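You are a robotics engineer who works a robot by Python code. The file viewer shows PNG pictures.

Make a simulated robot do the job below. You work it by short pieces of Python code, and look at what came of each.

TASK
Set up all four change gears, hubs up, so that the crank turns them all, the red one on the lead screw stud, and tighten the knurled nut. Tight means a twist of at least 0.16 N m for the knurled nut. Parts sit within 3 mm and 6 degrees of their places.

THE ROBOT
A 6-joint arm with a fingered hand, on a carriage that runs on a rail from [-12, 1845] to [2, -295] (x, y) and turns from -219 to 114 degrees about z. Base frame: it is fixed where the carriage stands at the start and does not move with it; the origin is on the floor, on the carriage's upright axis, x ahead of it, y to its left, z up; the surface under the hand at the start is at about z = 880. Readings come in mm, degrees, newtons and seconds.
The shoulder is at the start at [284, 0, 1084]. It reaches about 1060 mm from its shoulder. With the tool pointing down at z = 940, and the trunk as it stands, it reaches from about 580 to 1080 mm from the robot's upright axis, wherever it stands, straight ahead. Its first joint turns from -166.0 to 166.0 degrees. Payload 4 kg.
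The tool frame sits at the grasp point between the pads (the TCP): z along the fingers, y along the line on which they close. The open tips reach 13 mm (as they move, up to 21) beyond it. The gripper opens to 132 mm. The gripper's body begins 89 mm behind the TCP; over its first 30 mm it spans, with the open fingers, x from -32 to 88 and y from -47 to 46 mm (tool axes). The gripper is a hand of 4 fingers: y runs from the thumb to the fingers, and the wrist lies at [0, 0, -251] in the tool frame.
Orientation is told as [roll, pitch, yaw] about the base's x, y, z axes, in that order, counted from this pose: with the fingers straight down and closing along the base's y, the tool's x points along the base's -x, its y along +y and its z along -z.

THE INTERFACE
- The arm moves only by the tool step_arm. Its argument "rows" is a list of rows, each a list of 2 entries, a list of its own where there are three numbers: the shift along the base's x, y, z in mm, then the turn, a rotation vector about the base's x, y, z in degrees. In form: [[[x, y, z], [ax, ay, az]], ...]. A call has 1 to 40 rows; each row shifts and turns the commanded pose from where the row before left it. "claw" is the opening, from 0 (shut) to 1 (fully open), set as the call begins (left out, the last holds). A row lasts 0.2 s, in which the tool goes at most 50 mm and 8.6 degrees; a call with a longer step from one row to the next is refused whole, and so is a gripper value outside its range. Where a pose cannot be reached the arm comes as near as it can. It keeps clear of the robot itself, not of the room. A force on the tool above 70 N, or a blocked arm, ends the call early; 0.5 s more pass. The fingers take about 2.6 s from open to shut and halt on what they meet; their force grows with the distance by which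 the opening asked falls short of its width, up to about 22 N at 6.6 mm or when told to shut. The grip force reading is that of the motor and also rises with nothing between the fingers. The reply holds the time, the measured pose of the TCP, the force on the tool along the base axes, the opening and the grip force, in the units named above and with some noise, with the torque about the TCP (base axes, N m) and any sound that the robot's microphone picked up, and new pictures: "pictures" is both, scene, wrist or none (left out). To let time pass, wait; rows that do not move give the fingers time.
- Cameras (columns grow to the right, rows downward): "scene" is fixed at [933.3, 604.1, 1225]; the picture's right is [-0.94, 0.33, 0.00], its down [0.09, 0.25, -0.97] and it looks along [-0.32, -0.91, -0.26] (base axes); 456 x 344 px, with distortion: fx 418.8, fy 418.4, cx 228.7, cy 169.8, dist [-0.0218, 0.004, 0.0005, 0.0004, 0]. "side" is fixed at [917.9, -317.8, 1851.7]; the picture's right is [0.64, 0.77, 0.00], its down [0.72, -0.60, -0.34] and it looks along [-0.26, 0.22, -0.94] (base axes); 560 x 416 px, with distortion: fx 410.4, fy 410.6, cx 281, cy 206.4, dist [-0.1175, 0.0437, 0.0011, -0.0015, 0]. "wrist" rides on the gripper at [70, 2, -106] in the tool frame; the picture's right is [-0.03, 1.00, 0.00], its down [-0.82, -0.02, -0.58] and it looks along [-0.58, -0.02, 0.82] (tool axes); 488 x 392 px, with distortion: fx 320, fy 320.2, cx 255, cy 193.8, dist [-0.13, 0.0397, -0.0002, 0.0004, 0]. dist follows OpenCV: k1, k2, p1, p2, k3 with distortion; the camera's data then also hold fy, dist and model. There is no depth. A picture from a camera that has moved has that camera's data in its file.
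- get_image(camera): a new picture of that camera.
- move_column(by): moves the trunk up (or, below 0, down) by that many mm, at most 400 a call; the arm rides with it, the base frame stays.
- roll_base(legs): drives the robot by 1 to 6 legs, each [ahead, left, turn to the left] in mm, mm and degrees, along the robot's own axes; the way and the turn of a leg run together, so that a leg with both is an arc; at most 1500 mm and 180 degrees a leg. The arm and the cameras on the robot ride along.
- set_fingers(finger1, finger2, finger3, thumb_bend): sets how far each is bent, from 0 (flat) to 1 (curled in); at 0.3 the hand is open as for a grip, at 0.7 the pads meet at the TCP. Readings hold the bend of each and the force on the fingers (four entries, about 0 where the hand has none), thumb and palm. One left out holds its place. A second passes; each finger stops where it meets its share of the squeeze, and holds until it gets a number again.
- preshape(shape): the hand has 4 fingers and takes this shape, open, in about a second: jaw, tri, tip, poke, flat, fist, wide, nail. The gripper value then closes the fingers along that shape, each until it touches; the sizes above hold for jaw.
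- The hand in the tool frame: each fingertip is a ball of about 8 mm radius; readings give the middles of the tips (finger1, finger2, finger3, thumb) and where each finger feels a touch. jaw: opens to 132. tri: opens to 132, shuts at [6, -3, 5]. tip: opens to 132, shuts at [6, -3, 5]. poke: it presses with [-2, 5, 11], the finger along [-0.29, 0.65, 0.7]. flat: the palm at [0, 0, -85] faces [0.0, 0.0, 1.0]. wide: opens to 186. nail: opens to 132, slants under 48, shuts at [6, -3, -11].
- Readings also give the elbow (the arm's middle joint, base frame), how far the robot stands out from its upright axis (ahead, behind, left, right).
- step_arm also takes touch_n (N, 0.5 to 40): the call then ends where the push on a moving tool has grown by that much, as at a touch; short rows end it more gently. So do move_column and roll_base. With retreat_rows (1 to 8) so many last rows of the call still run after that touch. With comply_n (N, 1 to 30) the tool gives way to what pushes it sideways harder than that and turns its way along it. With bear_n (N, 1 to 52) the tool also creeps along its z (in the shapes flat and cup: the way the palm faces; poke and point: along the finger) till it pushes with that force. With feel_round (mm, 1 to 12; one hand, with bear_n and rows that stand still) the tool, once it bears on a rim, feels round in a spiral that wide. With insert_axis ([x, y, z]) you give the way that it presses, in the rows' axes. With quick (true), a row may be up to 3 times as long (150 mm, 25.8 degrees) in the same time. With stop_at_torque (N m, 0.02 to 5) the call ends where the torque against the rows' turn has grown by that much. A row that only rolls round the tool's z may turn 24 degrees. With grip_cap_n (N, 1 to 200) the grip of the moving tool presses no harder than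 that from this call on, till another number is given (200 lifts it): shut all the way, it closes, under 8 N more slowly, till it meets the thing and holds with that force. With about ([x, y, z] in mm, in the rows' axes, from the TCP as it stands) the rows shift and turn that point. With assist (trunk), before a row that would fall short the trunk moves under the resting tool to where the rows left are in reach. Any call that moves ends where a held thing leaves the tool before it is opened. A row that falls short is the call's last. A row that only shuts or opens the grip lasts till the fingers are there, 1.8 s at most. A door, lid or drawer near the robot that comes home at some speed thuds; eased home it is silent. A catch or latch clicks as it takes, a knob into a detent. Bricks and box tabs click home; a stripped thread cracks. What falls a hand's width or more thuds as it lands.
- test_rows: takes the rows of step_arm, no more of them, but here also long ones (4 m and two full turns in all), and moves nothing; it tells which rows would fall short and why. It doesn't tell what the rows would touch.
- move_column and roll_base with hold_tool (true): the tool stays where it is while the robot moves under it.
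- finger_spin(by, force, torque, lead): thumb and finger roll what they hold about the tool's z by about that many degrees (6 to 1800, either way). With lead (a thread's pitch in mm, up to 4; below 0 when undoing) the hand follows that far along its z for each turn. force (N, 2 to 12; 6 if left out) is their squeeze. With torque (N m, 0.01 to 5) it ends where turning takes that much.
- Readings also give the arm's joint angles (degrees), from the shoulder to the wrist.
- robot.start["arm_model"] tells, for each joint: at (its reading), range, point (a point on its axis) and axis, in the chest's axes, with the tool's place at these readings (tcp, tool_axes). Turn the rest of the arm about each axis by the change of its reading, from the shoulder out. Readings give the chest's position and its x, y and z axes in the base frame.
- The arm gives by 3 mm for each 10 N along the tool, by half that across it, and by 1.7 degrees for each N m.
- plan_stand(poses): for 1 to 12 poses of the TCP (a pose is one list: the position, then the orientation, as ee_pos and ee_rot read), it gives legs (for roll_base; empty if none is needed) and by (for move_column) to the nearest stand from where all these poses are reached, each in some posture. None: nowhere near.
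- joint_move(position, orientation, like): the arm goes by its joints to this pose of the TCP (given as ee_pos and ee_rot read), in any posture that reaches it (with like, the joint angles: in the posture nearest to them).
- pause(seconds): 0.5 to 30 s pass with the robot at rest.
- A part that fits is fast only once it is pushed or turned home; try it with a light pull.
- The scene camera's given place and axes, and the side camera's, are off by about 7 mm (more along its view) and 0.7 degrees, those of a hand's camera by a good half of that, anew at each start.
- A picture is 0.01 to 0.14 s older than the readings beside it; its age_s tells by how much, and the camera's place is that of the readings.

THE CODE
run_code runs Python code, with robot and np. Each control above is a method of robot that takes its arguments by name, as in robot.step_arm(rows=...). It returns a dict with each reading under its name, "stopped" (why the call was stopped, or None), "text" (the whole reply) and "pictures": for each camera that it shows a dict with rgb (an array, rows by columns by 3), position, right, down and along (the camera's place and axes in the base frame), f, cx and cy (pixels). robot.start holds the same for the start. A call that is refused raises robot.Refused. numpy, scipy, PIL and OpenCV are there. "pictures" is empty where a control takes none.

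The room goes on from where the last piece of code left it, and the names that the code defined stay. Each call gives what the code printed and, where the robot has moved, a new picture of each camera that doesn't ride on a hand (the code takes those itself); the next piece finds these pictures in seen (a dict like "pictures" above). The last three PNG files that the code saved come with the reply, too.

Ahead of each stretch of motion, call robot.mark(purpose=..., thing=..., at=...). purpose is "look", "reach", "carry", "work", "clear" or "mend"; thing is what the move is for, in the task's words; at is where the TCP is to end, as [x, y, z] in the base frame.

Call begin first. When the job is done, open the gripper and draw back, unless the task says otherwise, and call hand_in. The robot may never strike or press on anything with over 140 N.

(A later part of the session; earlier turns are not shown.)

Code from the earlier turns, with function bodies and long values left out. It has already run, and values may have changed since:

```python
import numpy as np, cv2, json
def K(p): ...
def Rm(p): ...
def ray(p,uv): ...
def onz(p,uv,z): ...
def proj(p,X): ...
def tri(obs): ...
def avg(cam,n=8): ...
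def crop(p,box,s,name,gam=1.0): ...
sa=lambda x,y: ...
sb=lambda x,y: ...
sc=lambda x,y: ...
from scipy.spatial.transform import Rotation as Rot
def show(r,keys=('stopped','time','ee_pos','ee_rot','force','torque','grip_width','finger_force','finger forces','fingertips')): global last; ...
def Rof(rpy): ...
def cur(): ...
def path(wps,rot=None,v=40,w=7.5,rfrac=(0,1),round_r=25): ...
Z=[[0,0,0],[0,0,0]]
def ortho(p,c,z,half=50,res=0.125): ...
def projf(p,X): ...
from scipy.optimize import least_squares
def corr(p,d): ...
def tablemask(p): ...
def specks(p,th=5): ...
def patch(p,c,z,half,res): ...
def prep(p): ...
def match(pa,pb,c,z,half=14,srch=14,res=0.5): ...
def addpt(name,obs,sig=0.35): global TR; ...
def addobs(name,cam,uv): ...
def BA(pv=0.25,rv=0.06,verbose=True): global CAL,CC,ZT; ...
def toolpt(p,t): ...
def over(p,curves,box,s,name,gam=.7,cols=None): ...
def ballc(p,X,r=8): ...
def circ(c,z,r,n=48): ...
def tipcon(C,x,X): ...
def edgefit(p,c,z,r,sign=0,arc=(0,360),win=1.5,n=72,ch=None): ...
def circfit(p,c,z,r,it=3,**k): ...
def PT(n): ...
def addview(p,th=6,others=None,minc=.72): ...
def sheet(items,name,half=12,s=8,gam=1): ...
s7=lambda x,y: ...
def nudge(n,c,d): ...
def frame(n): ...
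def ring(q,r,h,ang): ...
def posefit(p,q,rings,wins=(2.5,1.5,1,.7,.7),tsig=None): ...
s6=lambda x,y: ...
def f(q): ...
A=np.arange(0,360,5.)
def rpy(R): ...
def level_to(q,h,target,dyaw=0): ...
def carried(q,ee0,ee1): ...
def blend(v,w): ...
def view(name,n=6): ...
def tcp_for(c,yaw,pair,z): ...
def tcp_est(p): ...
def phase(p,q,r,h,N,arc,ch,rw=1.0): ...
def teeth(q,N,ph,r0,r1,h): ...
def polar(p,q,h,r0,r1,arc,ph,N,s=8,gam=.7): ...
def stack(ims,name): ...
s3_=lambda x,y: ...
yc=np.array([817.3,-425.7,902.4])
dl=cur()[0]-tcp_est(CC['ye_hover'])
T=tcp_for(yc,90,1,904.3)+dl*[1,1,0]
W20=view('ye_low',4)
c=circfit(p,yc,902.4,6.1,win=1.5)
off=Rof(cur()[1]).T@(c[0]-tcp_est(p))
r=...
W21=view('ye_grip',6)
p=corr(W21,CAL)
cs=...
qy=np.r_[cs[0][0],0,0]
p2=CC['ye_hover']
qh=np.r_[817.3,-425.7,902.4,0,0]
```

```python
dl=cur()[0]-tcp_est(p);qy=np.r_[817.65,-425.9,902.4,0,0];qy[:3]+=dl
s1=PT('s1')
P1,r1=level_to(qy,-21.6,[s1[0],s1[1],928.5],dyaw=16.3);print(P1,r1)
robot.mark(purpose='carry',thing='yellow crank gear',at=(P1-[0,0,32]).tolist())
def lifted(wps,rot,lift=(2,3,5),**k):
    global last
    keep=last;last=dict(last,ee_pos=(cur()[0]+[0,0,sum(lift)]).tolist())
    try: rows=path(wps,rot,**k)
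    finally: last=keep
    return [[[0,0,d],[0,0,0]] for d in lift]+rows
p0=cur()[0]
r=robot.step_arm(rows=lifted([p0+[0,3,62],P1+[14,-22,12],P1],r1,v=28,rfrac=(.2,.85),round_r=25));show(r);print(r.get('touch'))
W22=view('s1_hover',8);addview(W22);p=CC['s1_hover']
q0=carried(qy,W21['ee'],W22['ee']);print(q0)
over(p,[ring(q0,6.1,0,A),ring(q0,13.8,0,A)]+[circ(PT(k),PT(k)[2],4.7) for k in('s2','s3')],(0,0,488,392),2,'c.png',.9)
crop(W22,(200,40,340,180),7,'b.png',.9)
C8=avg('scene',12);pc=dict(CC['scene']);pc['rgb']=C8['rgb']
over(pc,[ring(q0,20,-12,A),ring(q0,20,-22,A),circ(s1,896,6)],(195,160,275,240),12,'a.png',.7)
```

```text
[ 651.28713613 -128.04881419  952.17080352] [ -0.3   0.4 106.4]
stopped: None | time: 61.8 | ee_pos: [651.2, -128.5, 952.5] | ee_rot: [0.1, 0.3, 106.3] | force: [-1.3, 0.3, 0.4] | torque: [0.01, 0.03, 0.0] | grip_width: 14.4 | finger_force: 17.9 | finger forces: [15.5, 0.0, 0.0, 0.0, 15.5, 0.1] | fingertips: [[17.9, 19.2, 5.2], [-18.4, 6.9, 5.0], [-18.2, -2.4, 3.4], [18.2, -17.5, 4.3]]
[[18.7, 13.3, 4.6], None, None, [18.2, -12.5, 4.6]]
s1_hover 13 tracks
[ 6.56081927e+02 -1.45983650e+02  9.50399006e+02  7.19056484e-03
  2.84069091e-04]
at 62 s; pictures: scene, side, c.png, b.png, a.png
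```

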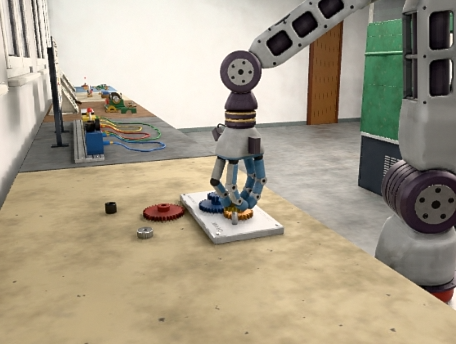

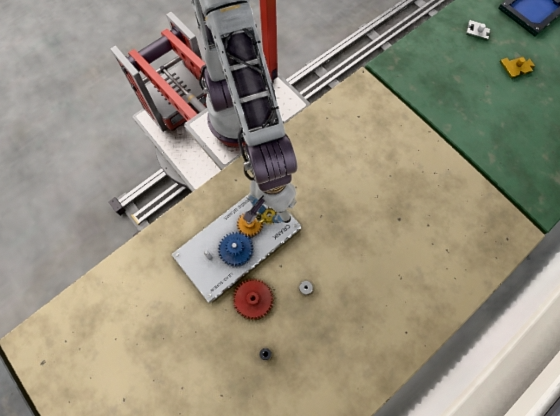

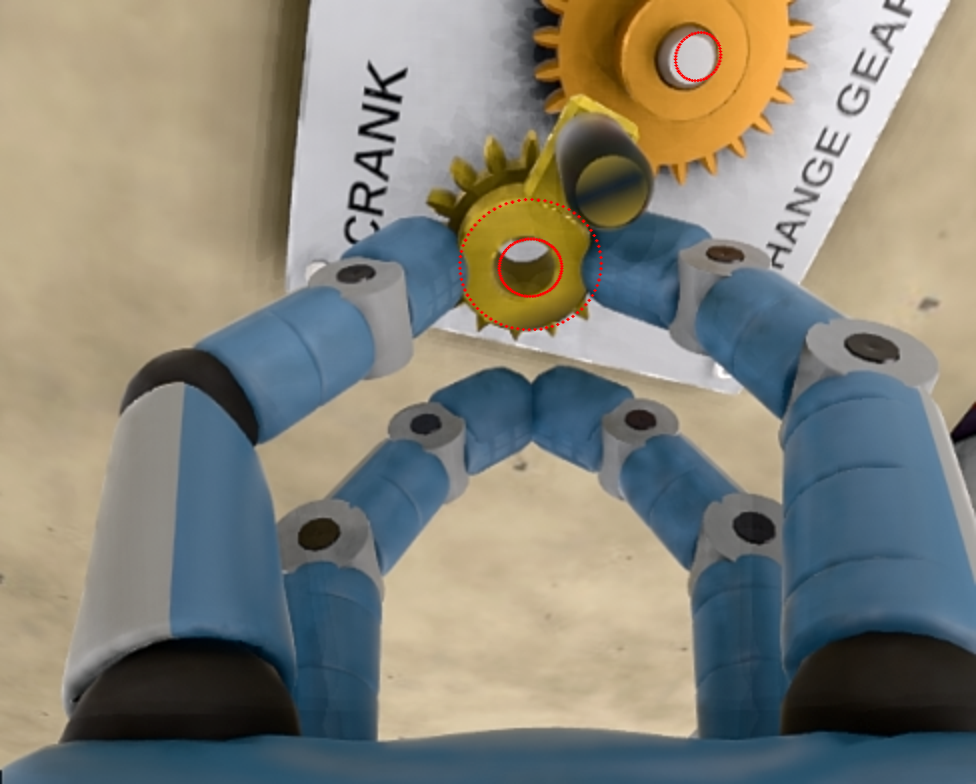

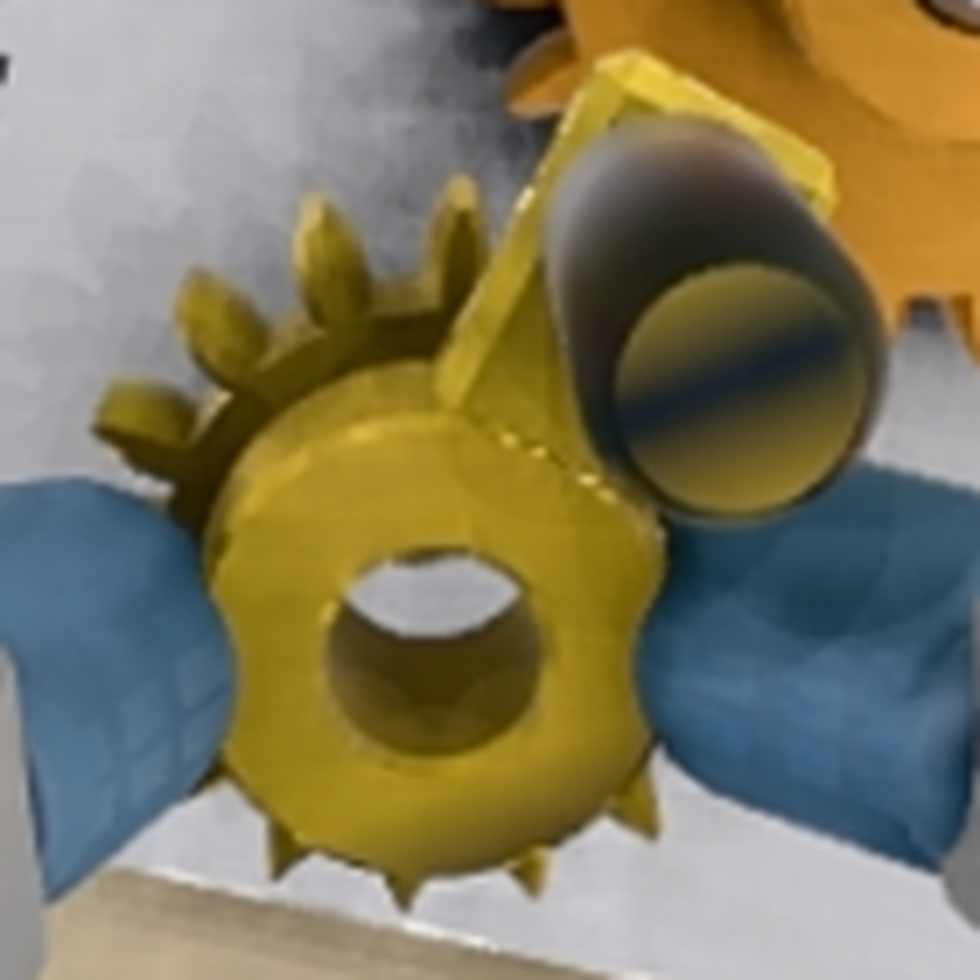

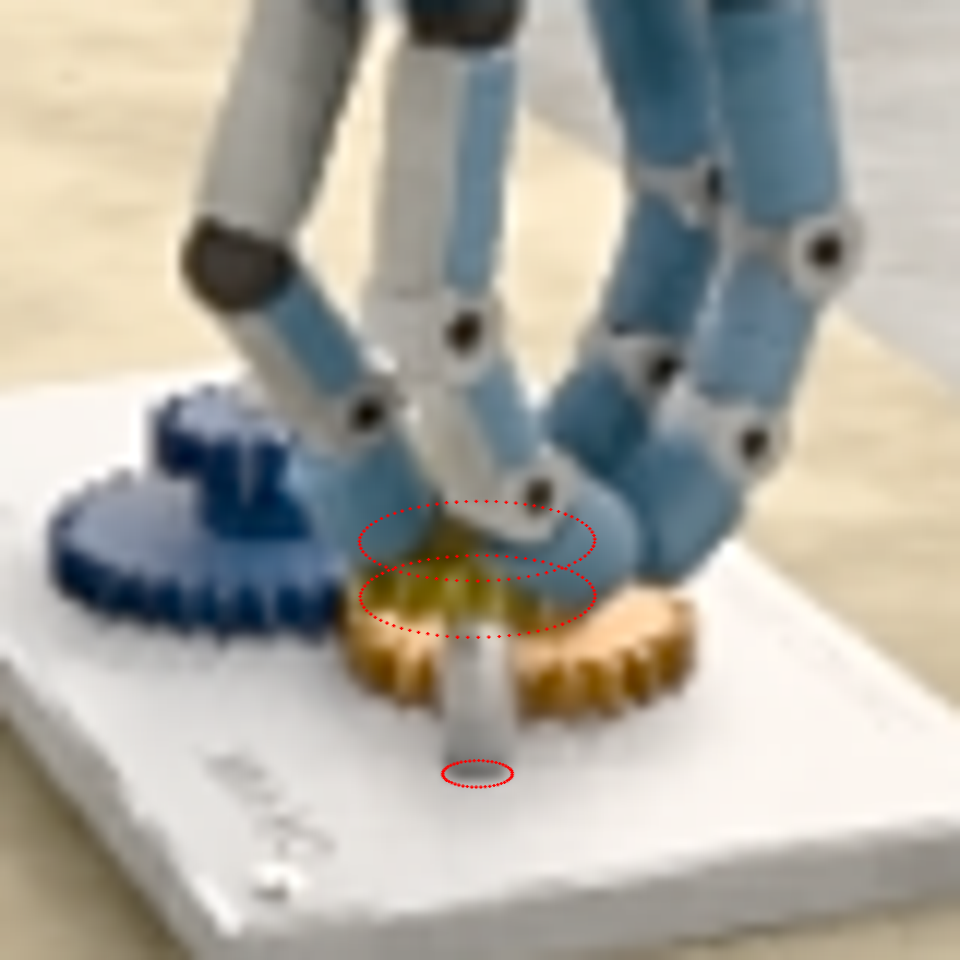

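```python
p=CC['s1_hover'];c2=circfit(p,PT('s2'),PT('s2')[2],4.7,win=1.3);print(c2)
addobs('s2','s1_hover',projf(p,c2[0])[0])
x=BA(pv=.6,rv=.05,verbose=False);print(CAL.round(2),ZT,{k:PT(k).round(1) for k in('s1','s2','s3','s4')})
p=CC['s1_hover'];pg=corr(W21,CAL)
b7=lambda x,y:(200+(x+.5)/7-.5,40+(y+.5)/7-.5)
# points on the gear while it lay flat, and where they are now
feat=[((742,424),(742,388),930.8),((436,657),(434,655),902.4),((628,62),(626,57),902.4),((404,898),(405,910),890.9),((663,826),(656,838),890.9),((277,868),(276,878),890.9),((533,888),(535,898),890.9),((92,418),(95,428),886),((460,168),(460,176),881.5),((438,622),(434,637),880.9)]
Rg=Rof(W21['ee'][1]);tg=tcp_est(pg);Rn=Rof(W22['ee'][1]);tn=tcp_est(p)
Pt=np.array([Rg.T@(onz(pg,b7(*a),z)-tg) for a,b,z in feat]);piv=np.array([18,0,4.7])
def mv(x,P): return tn+(Rn@(Rot.from_rotvec(x[:3],degrees=True).apply(P-piv)+piv+x[3:]).T).T
f=lambda x:np.r_[(projf(p,mv(x,Pt))-np.array([b7(*b) for a,b,z in feat])).ravel(),x[3:]/.7]
s=least_squares(f,np.zeros(6));print(s.x.round(2),s.fun.round(1))
ax=np.array([Rg.T@(np.array([817.65,-425.9,z])-tg) for z in(902.4,880.9)]);X=mv(s.x,ax);print(X,PT('s1'))
n=X[0]-X[1];qy2=np.r_[X[0],n[:2]/n[2]];print(qy2,cur()[0]-tn)
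qO=np.r_[circfit(p,PT('s2'),917.6,13.7,win=1)[0],0,0]
stack([polar(p,qO,-11.6,22,36,(-30,170),11.3,24,s=5,gam=.9)],'a.png')
```

```text
(array([ 632.80208927, -188.48494692,  923.30256571]), np.float64(4.735915045632656), np.float64(0.007527330513865671))
[-3.91  1.66 -6.05  0.22 -0.31  0.16] 881.0305169945551 {'s1': array([ 656.3, -145.4,  923.4]), 's2': array([ 631.8, -189.3,  923.4]), 's3': array([ 658.9, -253.5,  936.9]), 's4': array([ 634.6, -313.8,  951.6])}
[ 0.16 -2.33  0.09 -0.1  -0.08  0.08] [-0.  -0.   0.2  0.1 -0.   0.  -0.3 -0.   0.9 -0.2 -0.1  0.1 -0.4  0.2
 -0.3 -0.4 -0.1  0.4  0.4 -0.3 -0.1 -0.1  0.1]
[[ 656.28856029 -146.09136589  950.4718682 ]
 [ 655.94829814 -145.24053553  928.99140476]] [ 656.31018357 -145.37032354  923.36417162]
[ 6.56288560e+02 -1.46091366e+02  9.50471868e+02  1.58405405e-02
 -3.96094972e-02] [-0.13546092  0.12917524 -0.16255347]
at 62 s; pictures: a.png
```

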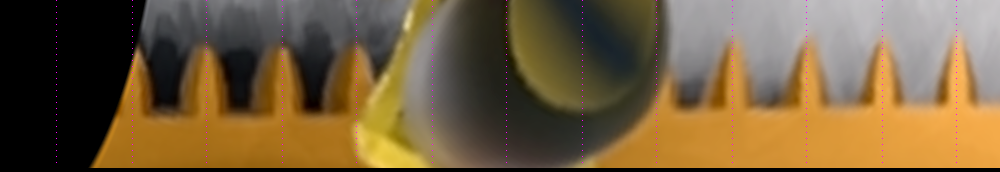

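```python
dl=cur()[0]-tn;qq=qy2.copy();qq[:3]+=dl;s1=PT('s1')
P1,r1=level_to(qq,-21.5,np.array([s1[0],s1[1],926])+dl);p0,r0=cur();print(P1-p0,r1)
rv=Rot.from_matrix(Rof(r1)@Rof(r0).T).as_rotvec(degrees=True)
rows=[[(P1-p0).tolist(),rv.tolist()]]+[[[0,0,-3],[0,0,0]]]*2+[[[0,0,-4.5],[0,0,0]]]*2+[[[0,0,-3],[0,0,0]]]*4+[[[0,0,-1.7],[0,0,0]]]*3
r=robot.step_arm(rows=rows,touch_n=5);show(r);print(r.get('touch'))
W23=view('s1_down',6)
crop(W23,(130,0,460,260),3,'c.png',.8)
crop(avg('scene',12),(195,170,275,240),12,'a.png',.7)
```

```text
[-0.00695552  0.79250402 -3.74328738] [ -0.1342085    2.73148534 106.2938034 ]
stopped: stopped in row 12: the force on the tool changed by as much as was asked; the commanded pose now lies on the row's line, as far along as the tool got | time: 65.0 | ee_pos: [650.6, -128.4, 918.8] | ee_rot: [-0.4, 2.6, 106.4] | force: [-0.5, -0.3, 0.0] | torque: [0.0, -0.01, 0.01] | grip_width: 14.4 | finger_force: 18.3 | finger forces: [16.8, 0.0, 0.0, 0.0, 16.3, 0.1] | fingertips: [[17.9, 19.2, 5.2], [-18.4, 6.9, 5.0], [-18.2, -2.4, 3.4], [18.2, -17.5, 4.3]]
[[18.6, 13.8, 5.4], None, None, [18.1, -13.0, 4.9]]
at 65 s; pictures: scene, side, c.png, a.png
```

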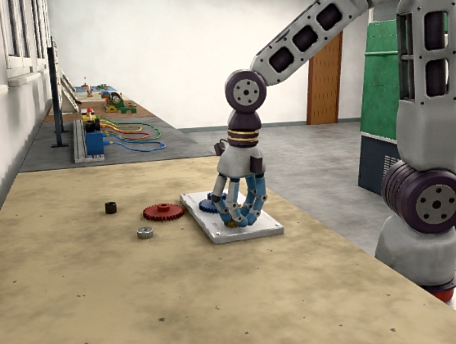

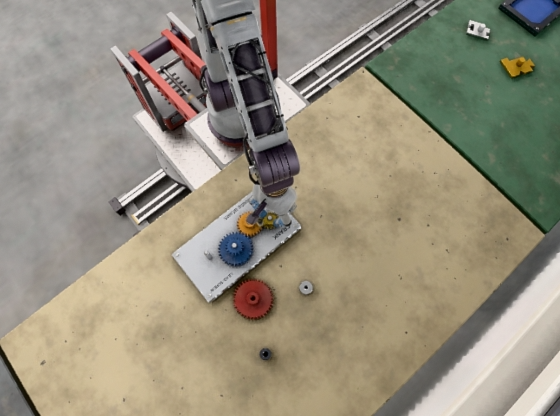

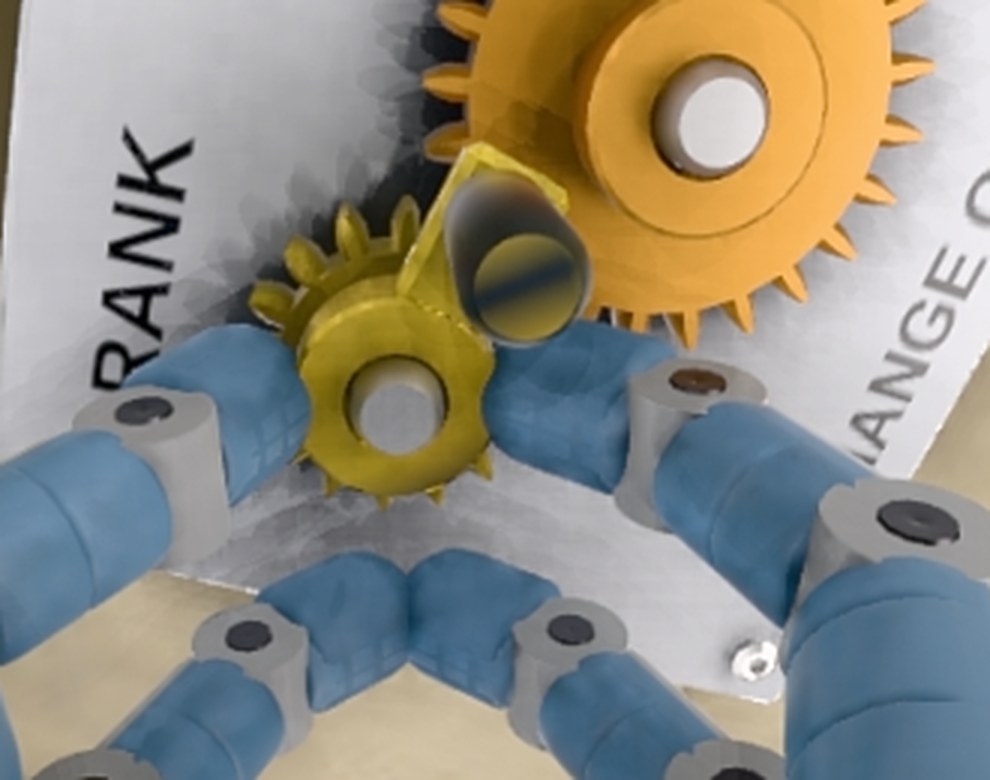

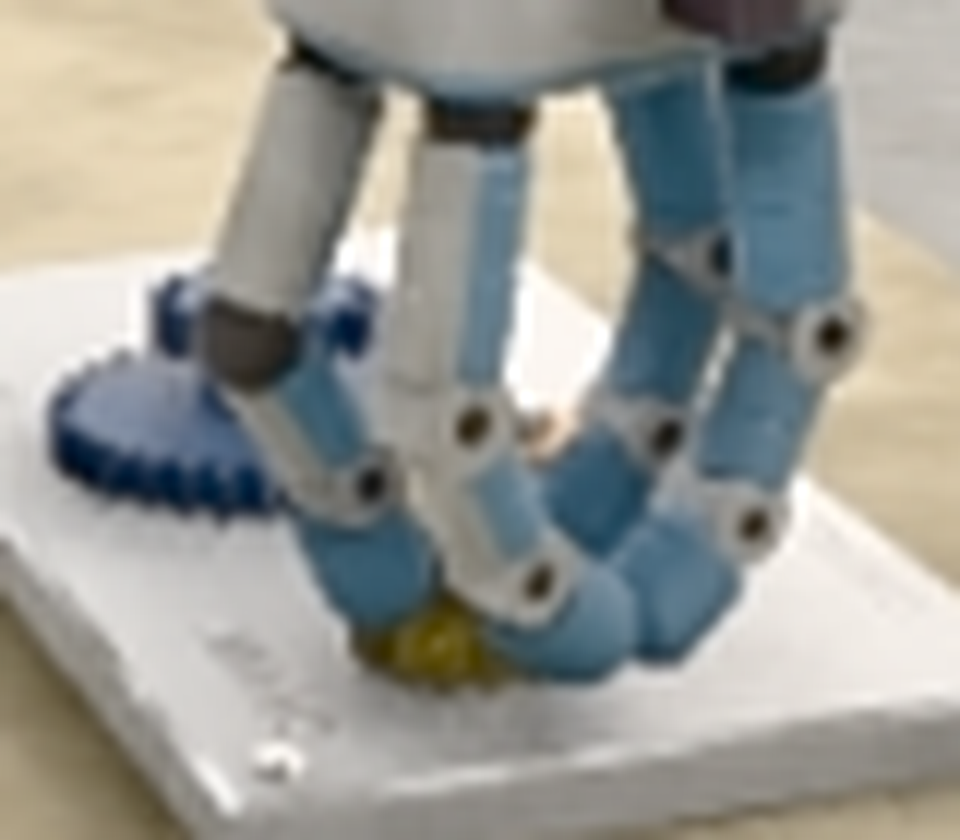

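```python
robot.mark(purpose='clear',thing='yellow crank gear',at=[651,-128,975])
r=robot.step_arm(rows=[Z],claw=0.27);show(r)
W24=view('s1_rel',6)
sp=PT('spacer');T=tcp_for(sp,-175,1,901)
robot.mark(purpose='reach',thing='spacer',at=T.tolist())
rows=path([cur()[0]+[0,2,58],T+[-22,22,66],T+[0,0,32]],[0,0,-175],rfrac=(.2,.95),v=38,round_r=25)
print(len(rows),robot.test_rows(rows=rows)['text'].split('\n')[0])
r=robot.step_arm(rows=rows,claw=0.3);show(r);print(r['joint angles'])
W25=view('sp_hover',8)
crop(W24,(130,0,460,260),3,'b.png',.8)
crop(W25,(0,0,488,392),2,'c.png',.7)
C9=avg('scene',12);crop(C9,(190,165,270,240),12,'a.png',.7)
```

```text
stopped: None | time: 66.7 | ee_pos: [650.6, -128.4, 918.6] | ee_rot: [-0.3, 2.6, 106.4] | force: [-0.6, 0.4, -0.2] | torque: [0.0, 0.02, -0.03] | grip_width: 38.3 | finger_force: 0.1 | finger forces: [0.3, 0.1, 0.0, 0.1, 0.0, 0.0] | fingertips: [[18.5, 26.8, 4.6], [-17.6, 25.7, 5.3], [-18.6, -26.3, 5.6], [18.9, -25.7, 4.8]]
14 every row is in reach
stopped: None | time: 70.0 | ee_pos: [871.5, -351.1, 932.0] | ee_rot: [0.0, -0.2, -175.0] | force: [-0.2, -0.8, 0.2] | torque: [0.01, -0.02, -0.01] | grip_width: 40.3 | finger_force: 0.2 | finger forces: [0.1, 0.0, 0.0, 0.1, 0.1, 0.1] | fingertips: [[18.1, 27.9, 4.9], [-17.5, 27.7, 4.8], [-18.0, -27.6, 5.0], [17.9, -27.2, 4.7]]
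[32.3, 37.8, 0.0, 72.4, -0.1, 69.8, 52.8]
at 70 s; pictures: scene, side, b.png, c.png, a.png
```

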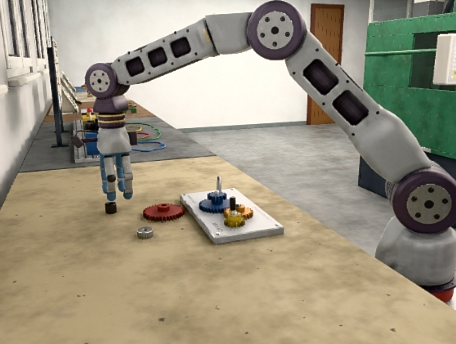

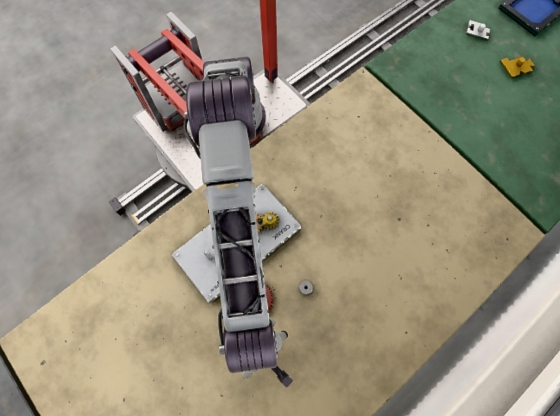

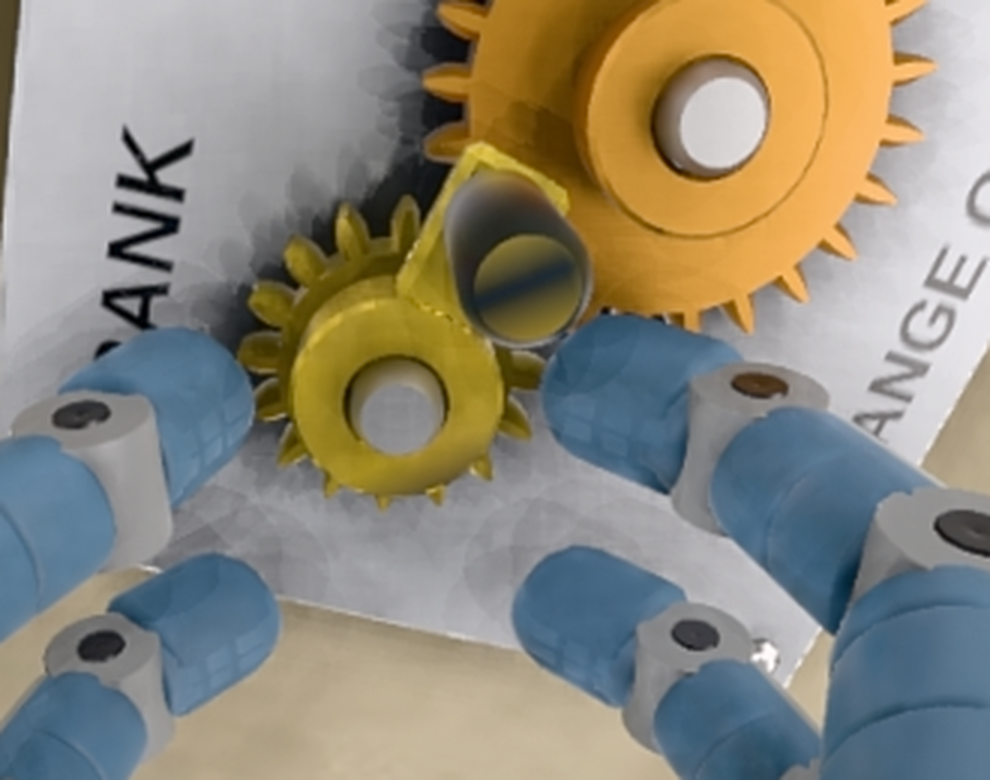

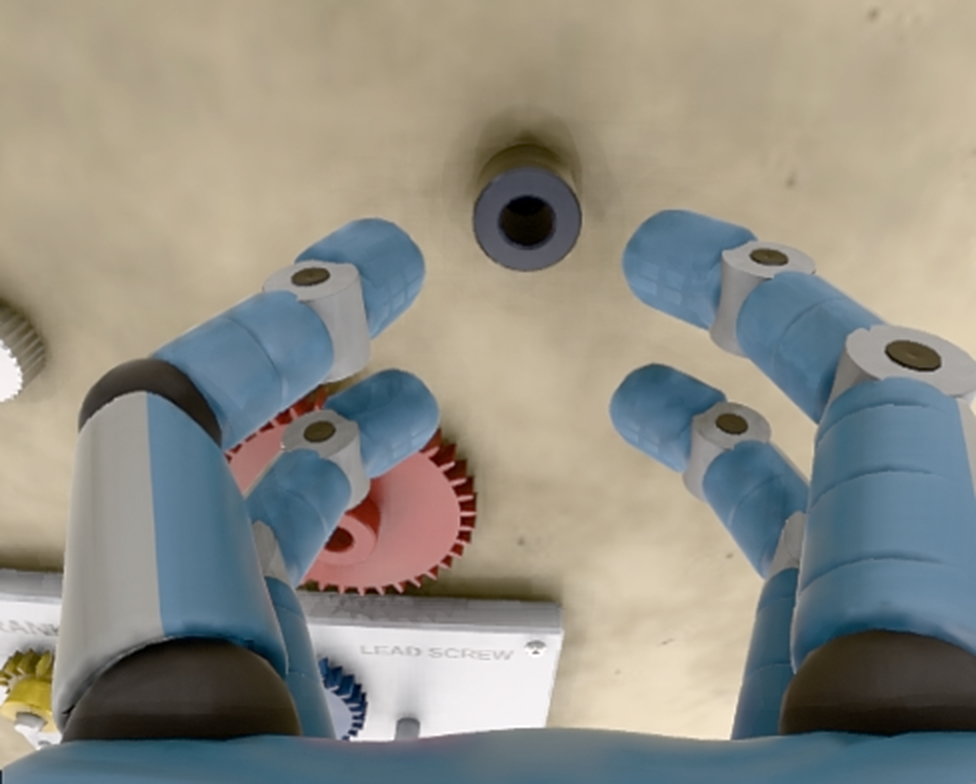

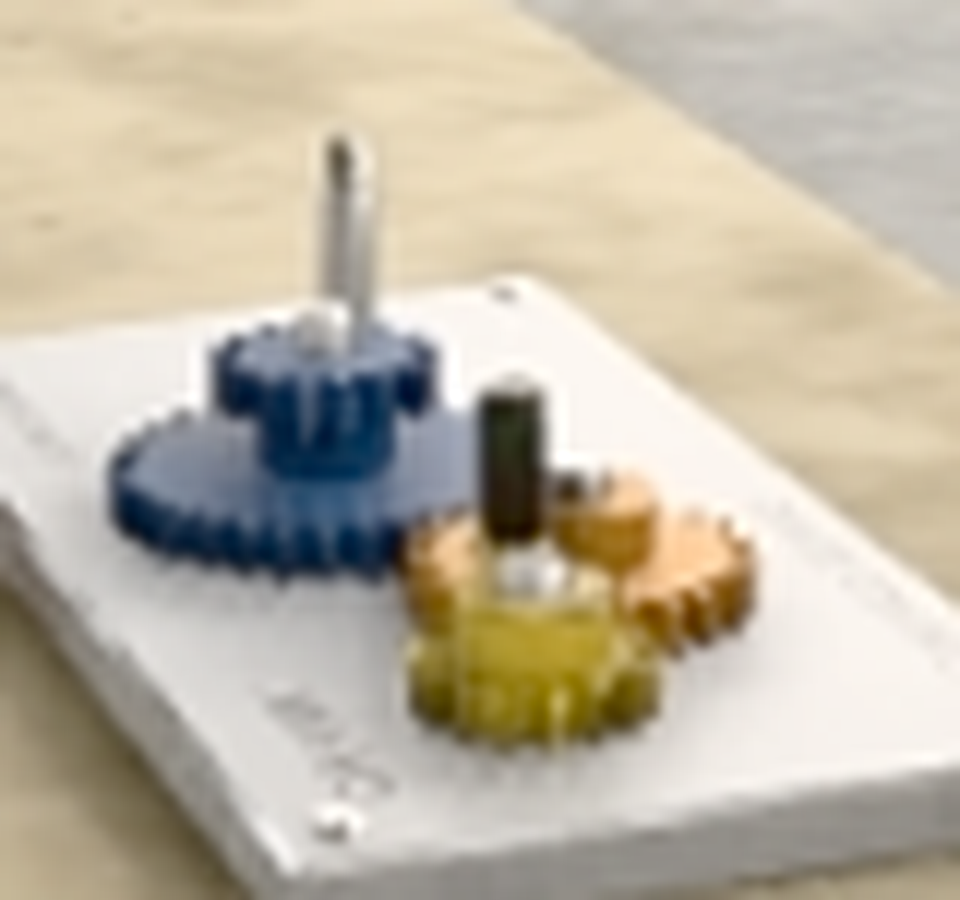

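```python
addview(W25);p=CC['sp_hover']
c=circfit(p,onz(p,sc(527,219),903),903,13,win=1.5,ch=(-1,0,1.3));print(c,circfit(p,c[0],903,6.8,win=1))
addobs('spacer','sp_hover',projf(p,c[0])[0]);addobs('red','sp_hover',sc(340,539));addobs('sc4','sp_hover',sc(535,650))
x=BA(pv=.6,rv=.05,verbose=False);print(CAL.round(2),ZT,{k:PT(k).round(1) for k in('s4','red','nut','spacer')})
p=CC['sp_hover'];c=circfit(p,PT('spacer'),903,13,win=1.2,ch=(-1,0,1.3));print(c,circfit(p,c[0],881,13,win=1.2,arc=(-40,50)))
spc=c[0];dl=cur()[0]-tcp_est(p);T=tcp_for(spc,-175,1,901.5)+dl;print(T,dl)
r=robot.step_arm(rows=path([T+[0,0,16],T],[0,0,-175],v=13,rfrac=(0,.5),round_r=6),claw=0.26);show(r)
W26=view('sp_low',4);p=corr(W26,CAL);c=circfit(p,spc,903,13,win=1.5,ch=(-1,0,1.3));off=Rof(cur()[1]).T@(c[0]-tcp_est(p));print(c,off)
if abs(off[0]-18)<2 and abs(off[1])<2.5 and c[2]<.25:
    r=robot.step_arm(rows=[Z]*6,claw=0.0,grip_cap_n=12);show(r);print(r.get('touch'))
W27=view('sp_grip',6);crop(W27,(130,0,400,260),4,'c.png',.7)
```

```text
sp_hover 4 tracks
(array([ 889.61599629, -350.89978979,  903.        ]), np.float64(12.197034426436783), np.float64(0.07422326378838218)) (array([ 889.11519825, -350.96981595,  903.        ]), np.float64(6.784069638002585), np.float64(0.049976990333478355))
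[-3.92  1.7  -6.03  0.21 -0.3   0.14] 880.9613034901352 {'s4': array([ 634.5, -313.9,  951.6]), 'red': array([ 774.9, -295.5,  902.3]), 'nut': array([ 834.2, -184.5,  894.4]), 'spacer': array([ 889.5, -350.6,  902.7])}
(array([ 889.65090886, -350.59811786,  903.        ]), np.float64(12.19902669746784), np.float64(0.06270612320091828)) (array([ 888.88308862, -350.81107554,  881.        ]), np.float64(13.058626769581386), np.float64(0.053913932678623766))
[ 871.14612774 -352.54079158  900.657816  ] [-0.57327655 -0.37387035 -0.842184  ]
stopped: None | time: 71.1 | ee_pos: [871.5, -352.7, 901.1] | ee_rot: [0.1, -0.1, -175.1] | force: [-1.7, 0.1, 0.3] | torque: [0.01, -0.02, 0.01] | grip_width: 35.5 | finger_force: 0.0 | finger forces: [0.0, 0.1, 0.1, 0.0, 0.1, 0.1] | fingertips: [[18.3, 25.1, 4.8], [-17.9, 23.6, 5.6], [-18.0, -24.9, 4.7], [18.0, -25.2, 4.4]]
(array([ 890.22746642, -350.66232168,  903.        ]), np.float64(12.494286811567065), np.float64(0.1277507359779957)) [18.34305766 -0.10118186 -1.84158201]
stopped: None | time: 73.5 | ee_pos: [871.5, -352.7, 901.2] | ee_rot: [0.1, -0.1, -175.1] | force: [0.2, 0.4, -1.1] | torque: [-0.03, 0.01, 0.0] | grip_width: 15.4 | finger_force: 11.8 | finger forces: [9.0, 0.0, 0.1, 0.0, 9.0, 0.0] | fingertips: [[18.0, 18.0, 4.4], [-17.7, 7.6, 4.0], [-18.4, -4.1, 4.9], [18.3, -18.8, 3.6]]
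[[17.7, 11.9, 3.8], None, None, [19.2, -14.6, 3.6]]
at 73 s; pictures: scene, side, c.png
```

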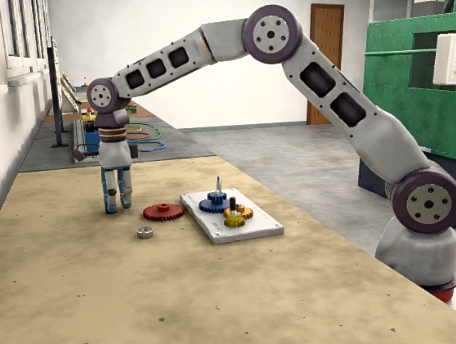

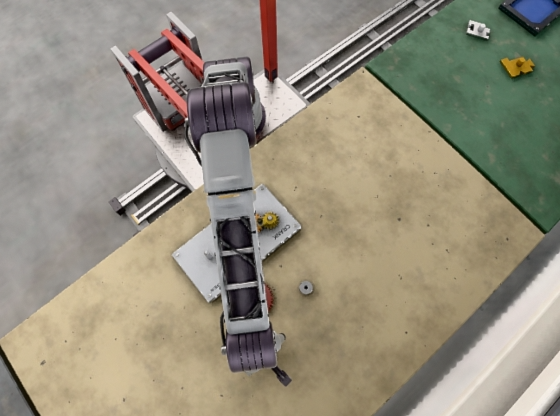

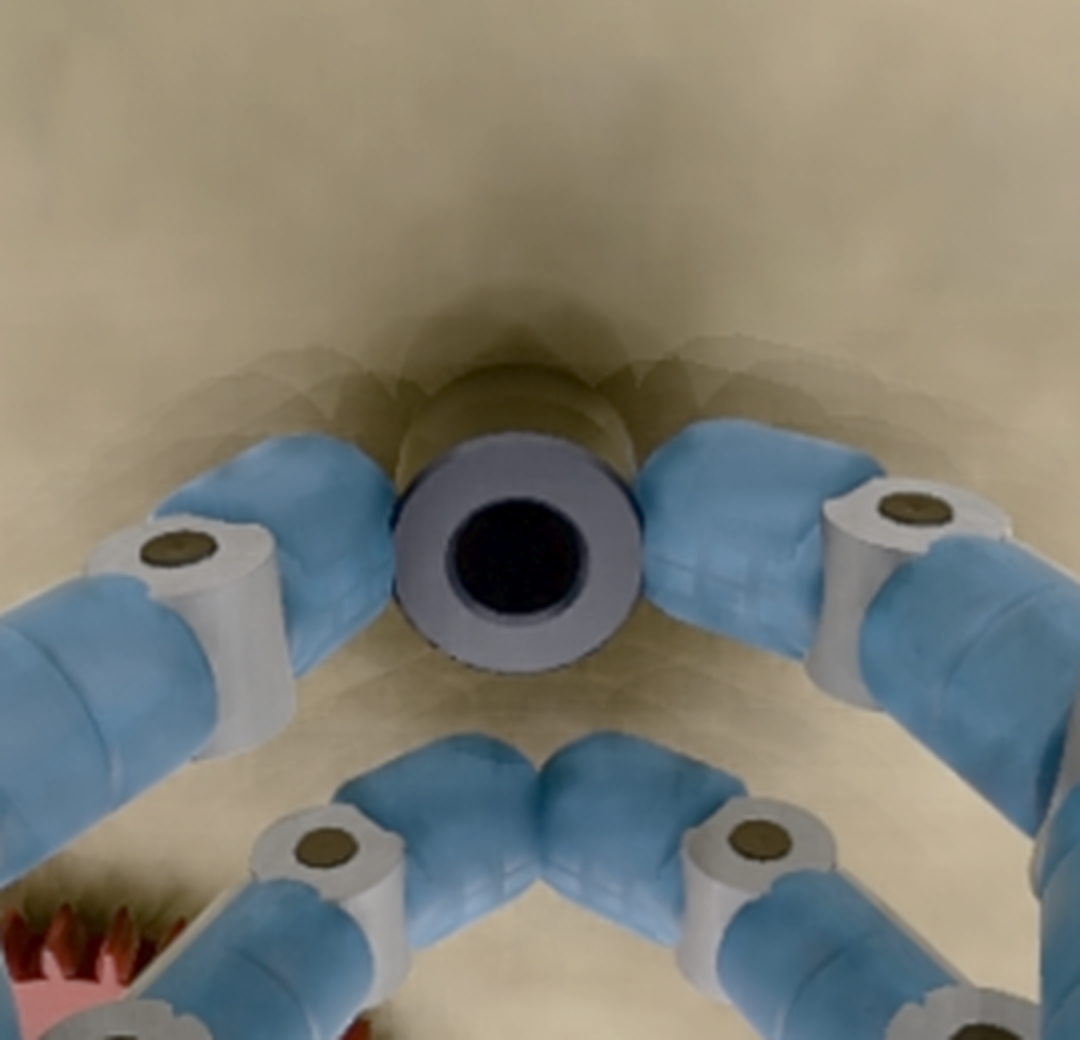

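```python
p=corr(W27,CAL);cs=[circfit(p,spc,902.8,6.8,win=.6),circfit(p,spc,902.8,12.4,win=.8,ch=(-1,0,1.3))];print(cs)
dl=cur()[0]-tcp_est(p);qs=np.r_[(cs[0][0]+cs[1][0])/2+dl,0,0];s4=PT('s4')
P1,r1=level_to(qs,-22,[s4[0],s4[1],957],dyaw=40);print(P1,r1)
robot.mark(purpose='carry',thing='spacer',at=(P1-[0,0,61]).tolist())
p0=cur()[0]
r=robot.step_arm(rows=lifted([p0+[-15,2,70],P1+[25,-4,12],P1],r1,lift=(3,6),v=32,rfrac=(.1,.85),round_r=30));show(r);print(r.get('touch'))
W28=view('s4_hover',8);addview(W28);p=CC['s4_hover']
q0=carried(qs,W27['ee'],W28['ee']);print(q0)
over(p,[ring(q0,6.8,0,A),ring(q0,13,-22,A)]+[circ(PT(k),PT(k)[2],4.7) for k in('s2','s3')]+[circ(s4,896,6)],(0,0,488,392),2,'c.png',.8)
crop(W28,(200,40,340,180),7,'b.png',.7)
C10=avg('scene',12);pc=dict(CC['scene']);pc['rgb']=C10['rgb']
over(pc,[ring(q0,13,-22,A),circ(s4,951.6,3.5)],(185,140,265,220),12,'a.png',.7)
```

```text
[(array([ 889.81329076, -349.98072726,  902.8       ]), np.float64(6.296172299339475), np.float64(0.08718352994330836)), (array([ 889.76235364, -349.81602696,  902.8       ]), np.float64(12.581230525042473), np.float64(0.11434612332617711))]
[ 622.45391735 -327.16953045  977.49045575] [ 1.000e-01 -1.000e-01 -1.351e+02]
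stopped: None | time: 76.8 | ee_pos: [622.0, -326.2, 978.7] | ee_rot: [-0.2, 0.3, -135.2] | force: [-0.1, 0.1, -0.9] | torque: [-0.01, -0.03, -0.02] | grip_width: 15.3 | finger_force: 12.0 | finger forces: [9.6, 0.0, 0.0, 0.1, 9.6, 0.0] | fingertips: [[18.0, 18.0, 4.4], [-18.2, 6.1, 5.3], [-18.4, -4.1, 4.9], [18.3, -18.8, 3.6]]
[[18.4, 10.8, 4.1], None, None, [18.4, -13.8, 3.8]]
s4_hover 1 tracks
[ 6.34084778e+02 -3.12933699e+02  9.80339432e+02 -1.26426160e-03
 -8.63479410e-03]
at 77 s; pictures: scene, side, c.png, b.png, a.png
```

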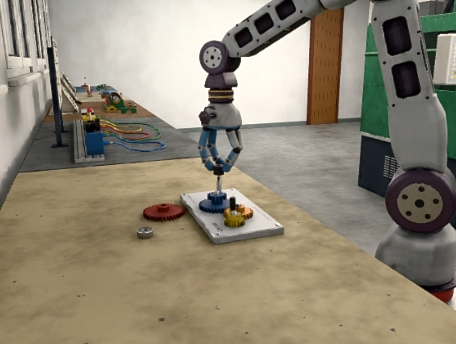

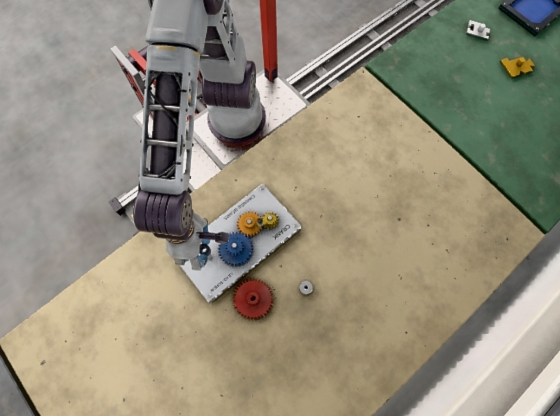

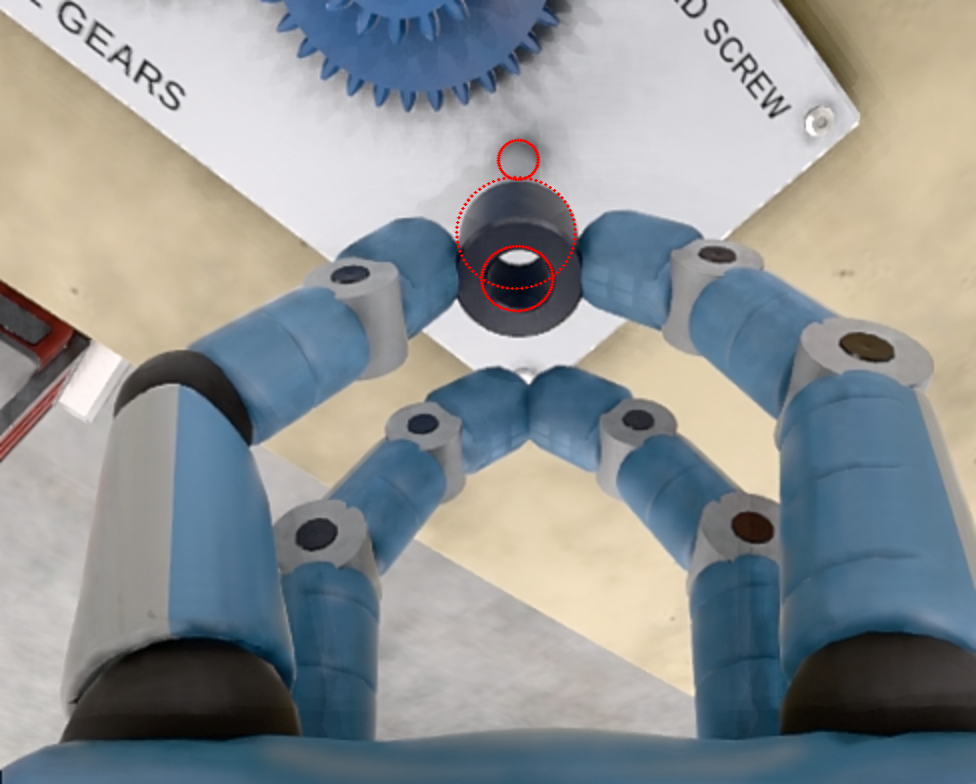

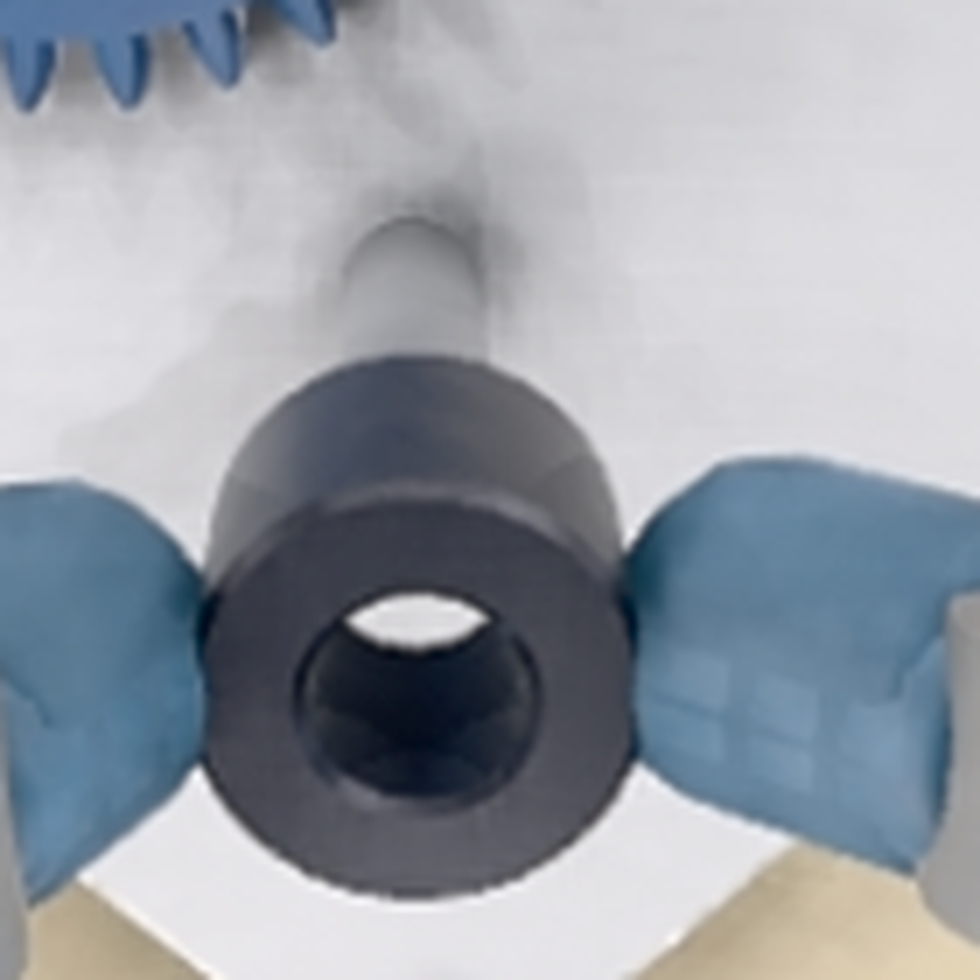

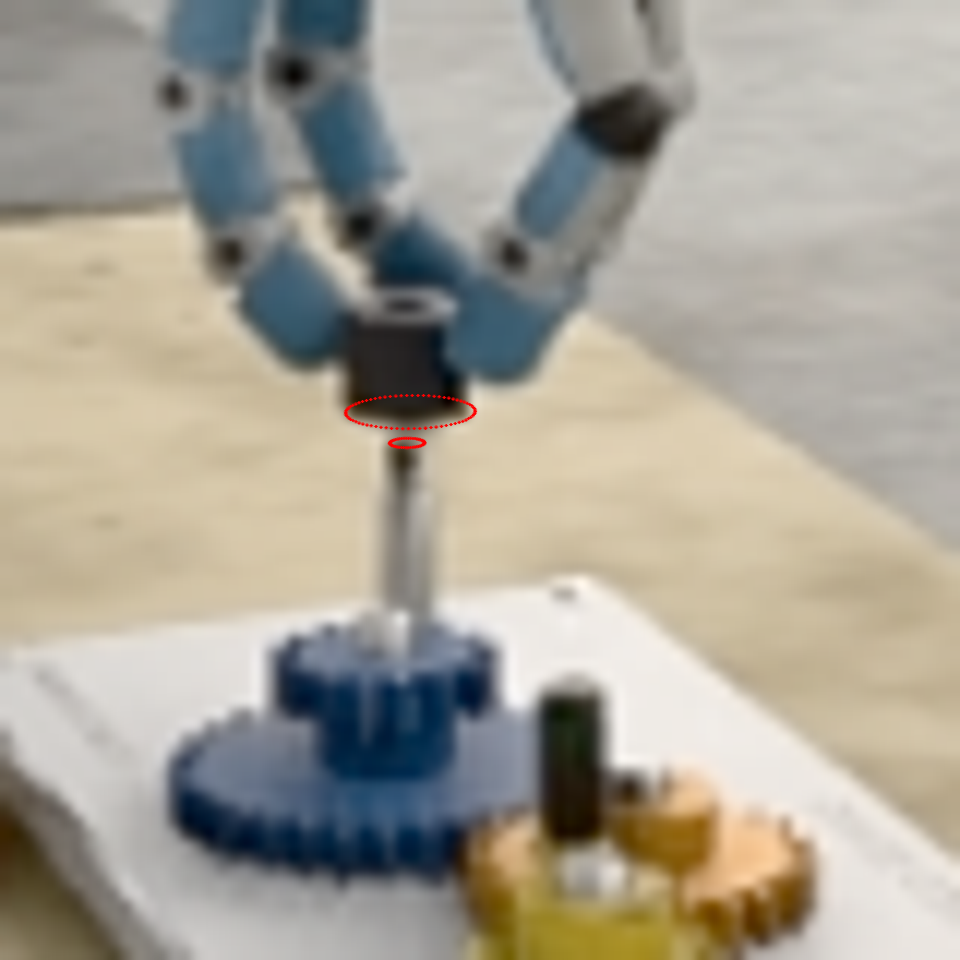

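```python
def fixfit(p,c,z,r,**k):
    for _ in range(3):
        e=edgefit(p,c,z,r,**k);Q=np.array([onz(p,u[:2],z)[:2] for u in e])
        s=least_squares(lambda x:np.hypot(*(Q-x).T)-r,c[:2],loss='cauchy',f_scale=.15);c=s.x
    return np.r_[c,z],np.median(np.abs(s.fun))
p=CC['s4_hover'];dl=cur()[0]-tcp_est(p);zt=q0[2]-dl[2]
b=fixfit(p,s4,896,6,arc=(-25,115),win=1.5,sign=-1);top=fixfit(p,q0,zt,12.9,arc=(160,290),win=1.2);bot=fixfit(p,q0,zt-21.6,13,arc=(-10,100),win=1.2)
print(b,top,bot,s4,dl)
tgt=(b[0][:2]+s4[:2])/2;g=(top[0][:2]+bot[0][:2])/2;d=tgt-g;print(d)
assert np.abs(d).max()<2.5
rows=[[[d[0],d[1],-3.5],[0,0,0]]]+[[[0,0,-4],[0,0,0]]]*5+[[[0,0,-5],[0,0,0]]]*6+[[[0,0,-3],[0,0,0]]]*2+[[[0,0,-2],[0,0,0]]]*3
r=robot.step_arm(rows=rows,touch_n=4);show(r);print(r.get('touch'))
W29=view('s4_down',6)
crop(W29,(100,0,430,260),3,'c.png',.8)
crop(avg('scene',12),(185,155,265,235),12,'a.png',.7)
```

```text
(array([ 632.3150831, -315.7410567,  896.       ]), np.float64(0.1667167100310647)) (array([ 634.36087704, -313.28279642,  980.03524484]), np.float64(0.05558277151368518)) (array([ 633.97617984, -313.76228011,  958.43524484]), np.float64(0.005632470260667155)) [ 634.51761106 -313.86866912  951.55779739] [-0.26575992  0.13985633  0.30418699]
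[-0.75218136 -1.28232465]
stopped: stopped in row 11: the force on the tool changed by as much as was asked; the commanded pose now lies on the row's line, as far along as the tool got | time: 79.5 | ee_pos: [622.6, -326.7, 940.4] | ee_rot: [-0.2, 0.2, -135.2] | force: [1.4, 1.6, -0.9] | torque: [0.0, 0.0, -0.04] | grip_width: 15.3 | finger_force: 11.9 | finger forces: [10.3, 0.0, 0.0, 0.0, 9.6, 0.0] | fingertips: [[18.0, 18.0, 4.4], [-18.2, 6.1, 5.3], [-18.4, -4.1, 4.9], [17.6, -18.2, 4.1]]
[[18.6, 12.3, 4.4], None, None, [19.2, -12.4, 3.5]]
at 80 s; pictures: scene, side, c.png, a.png
```

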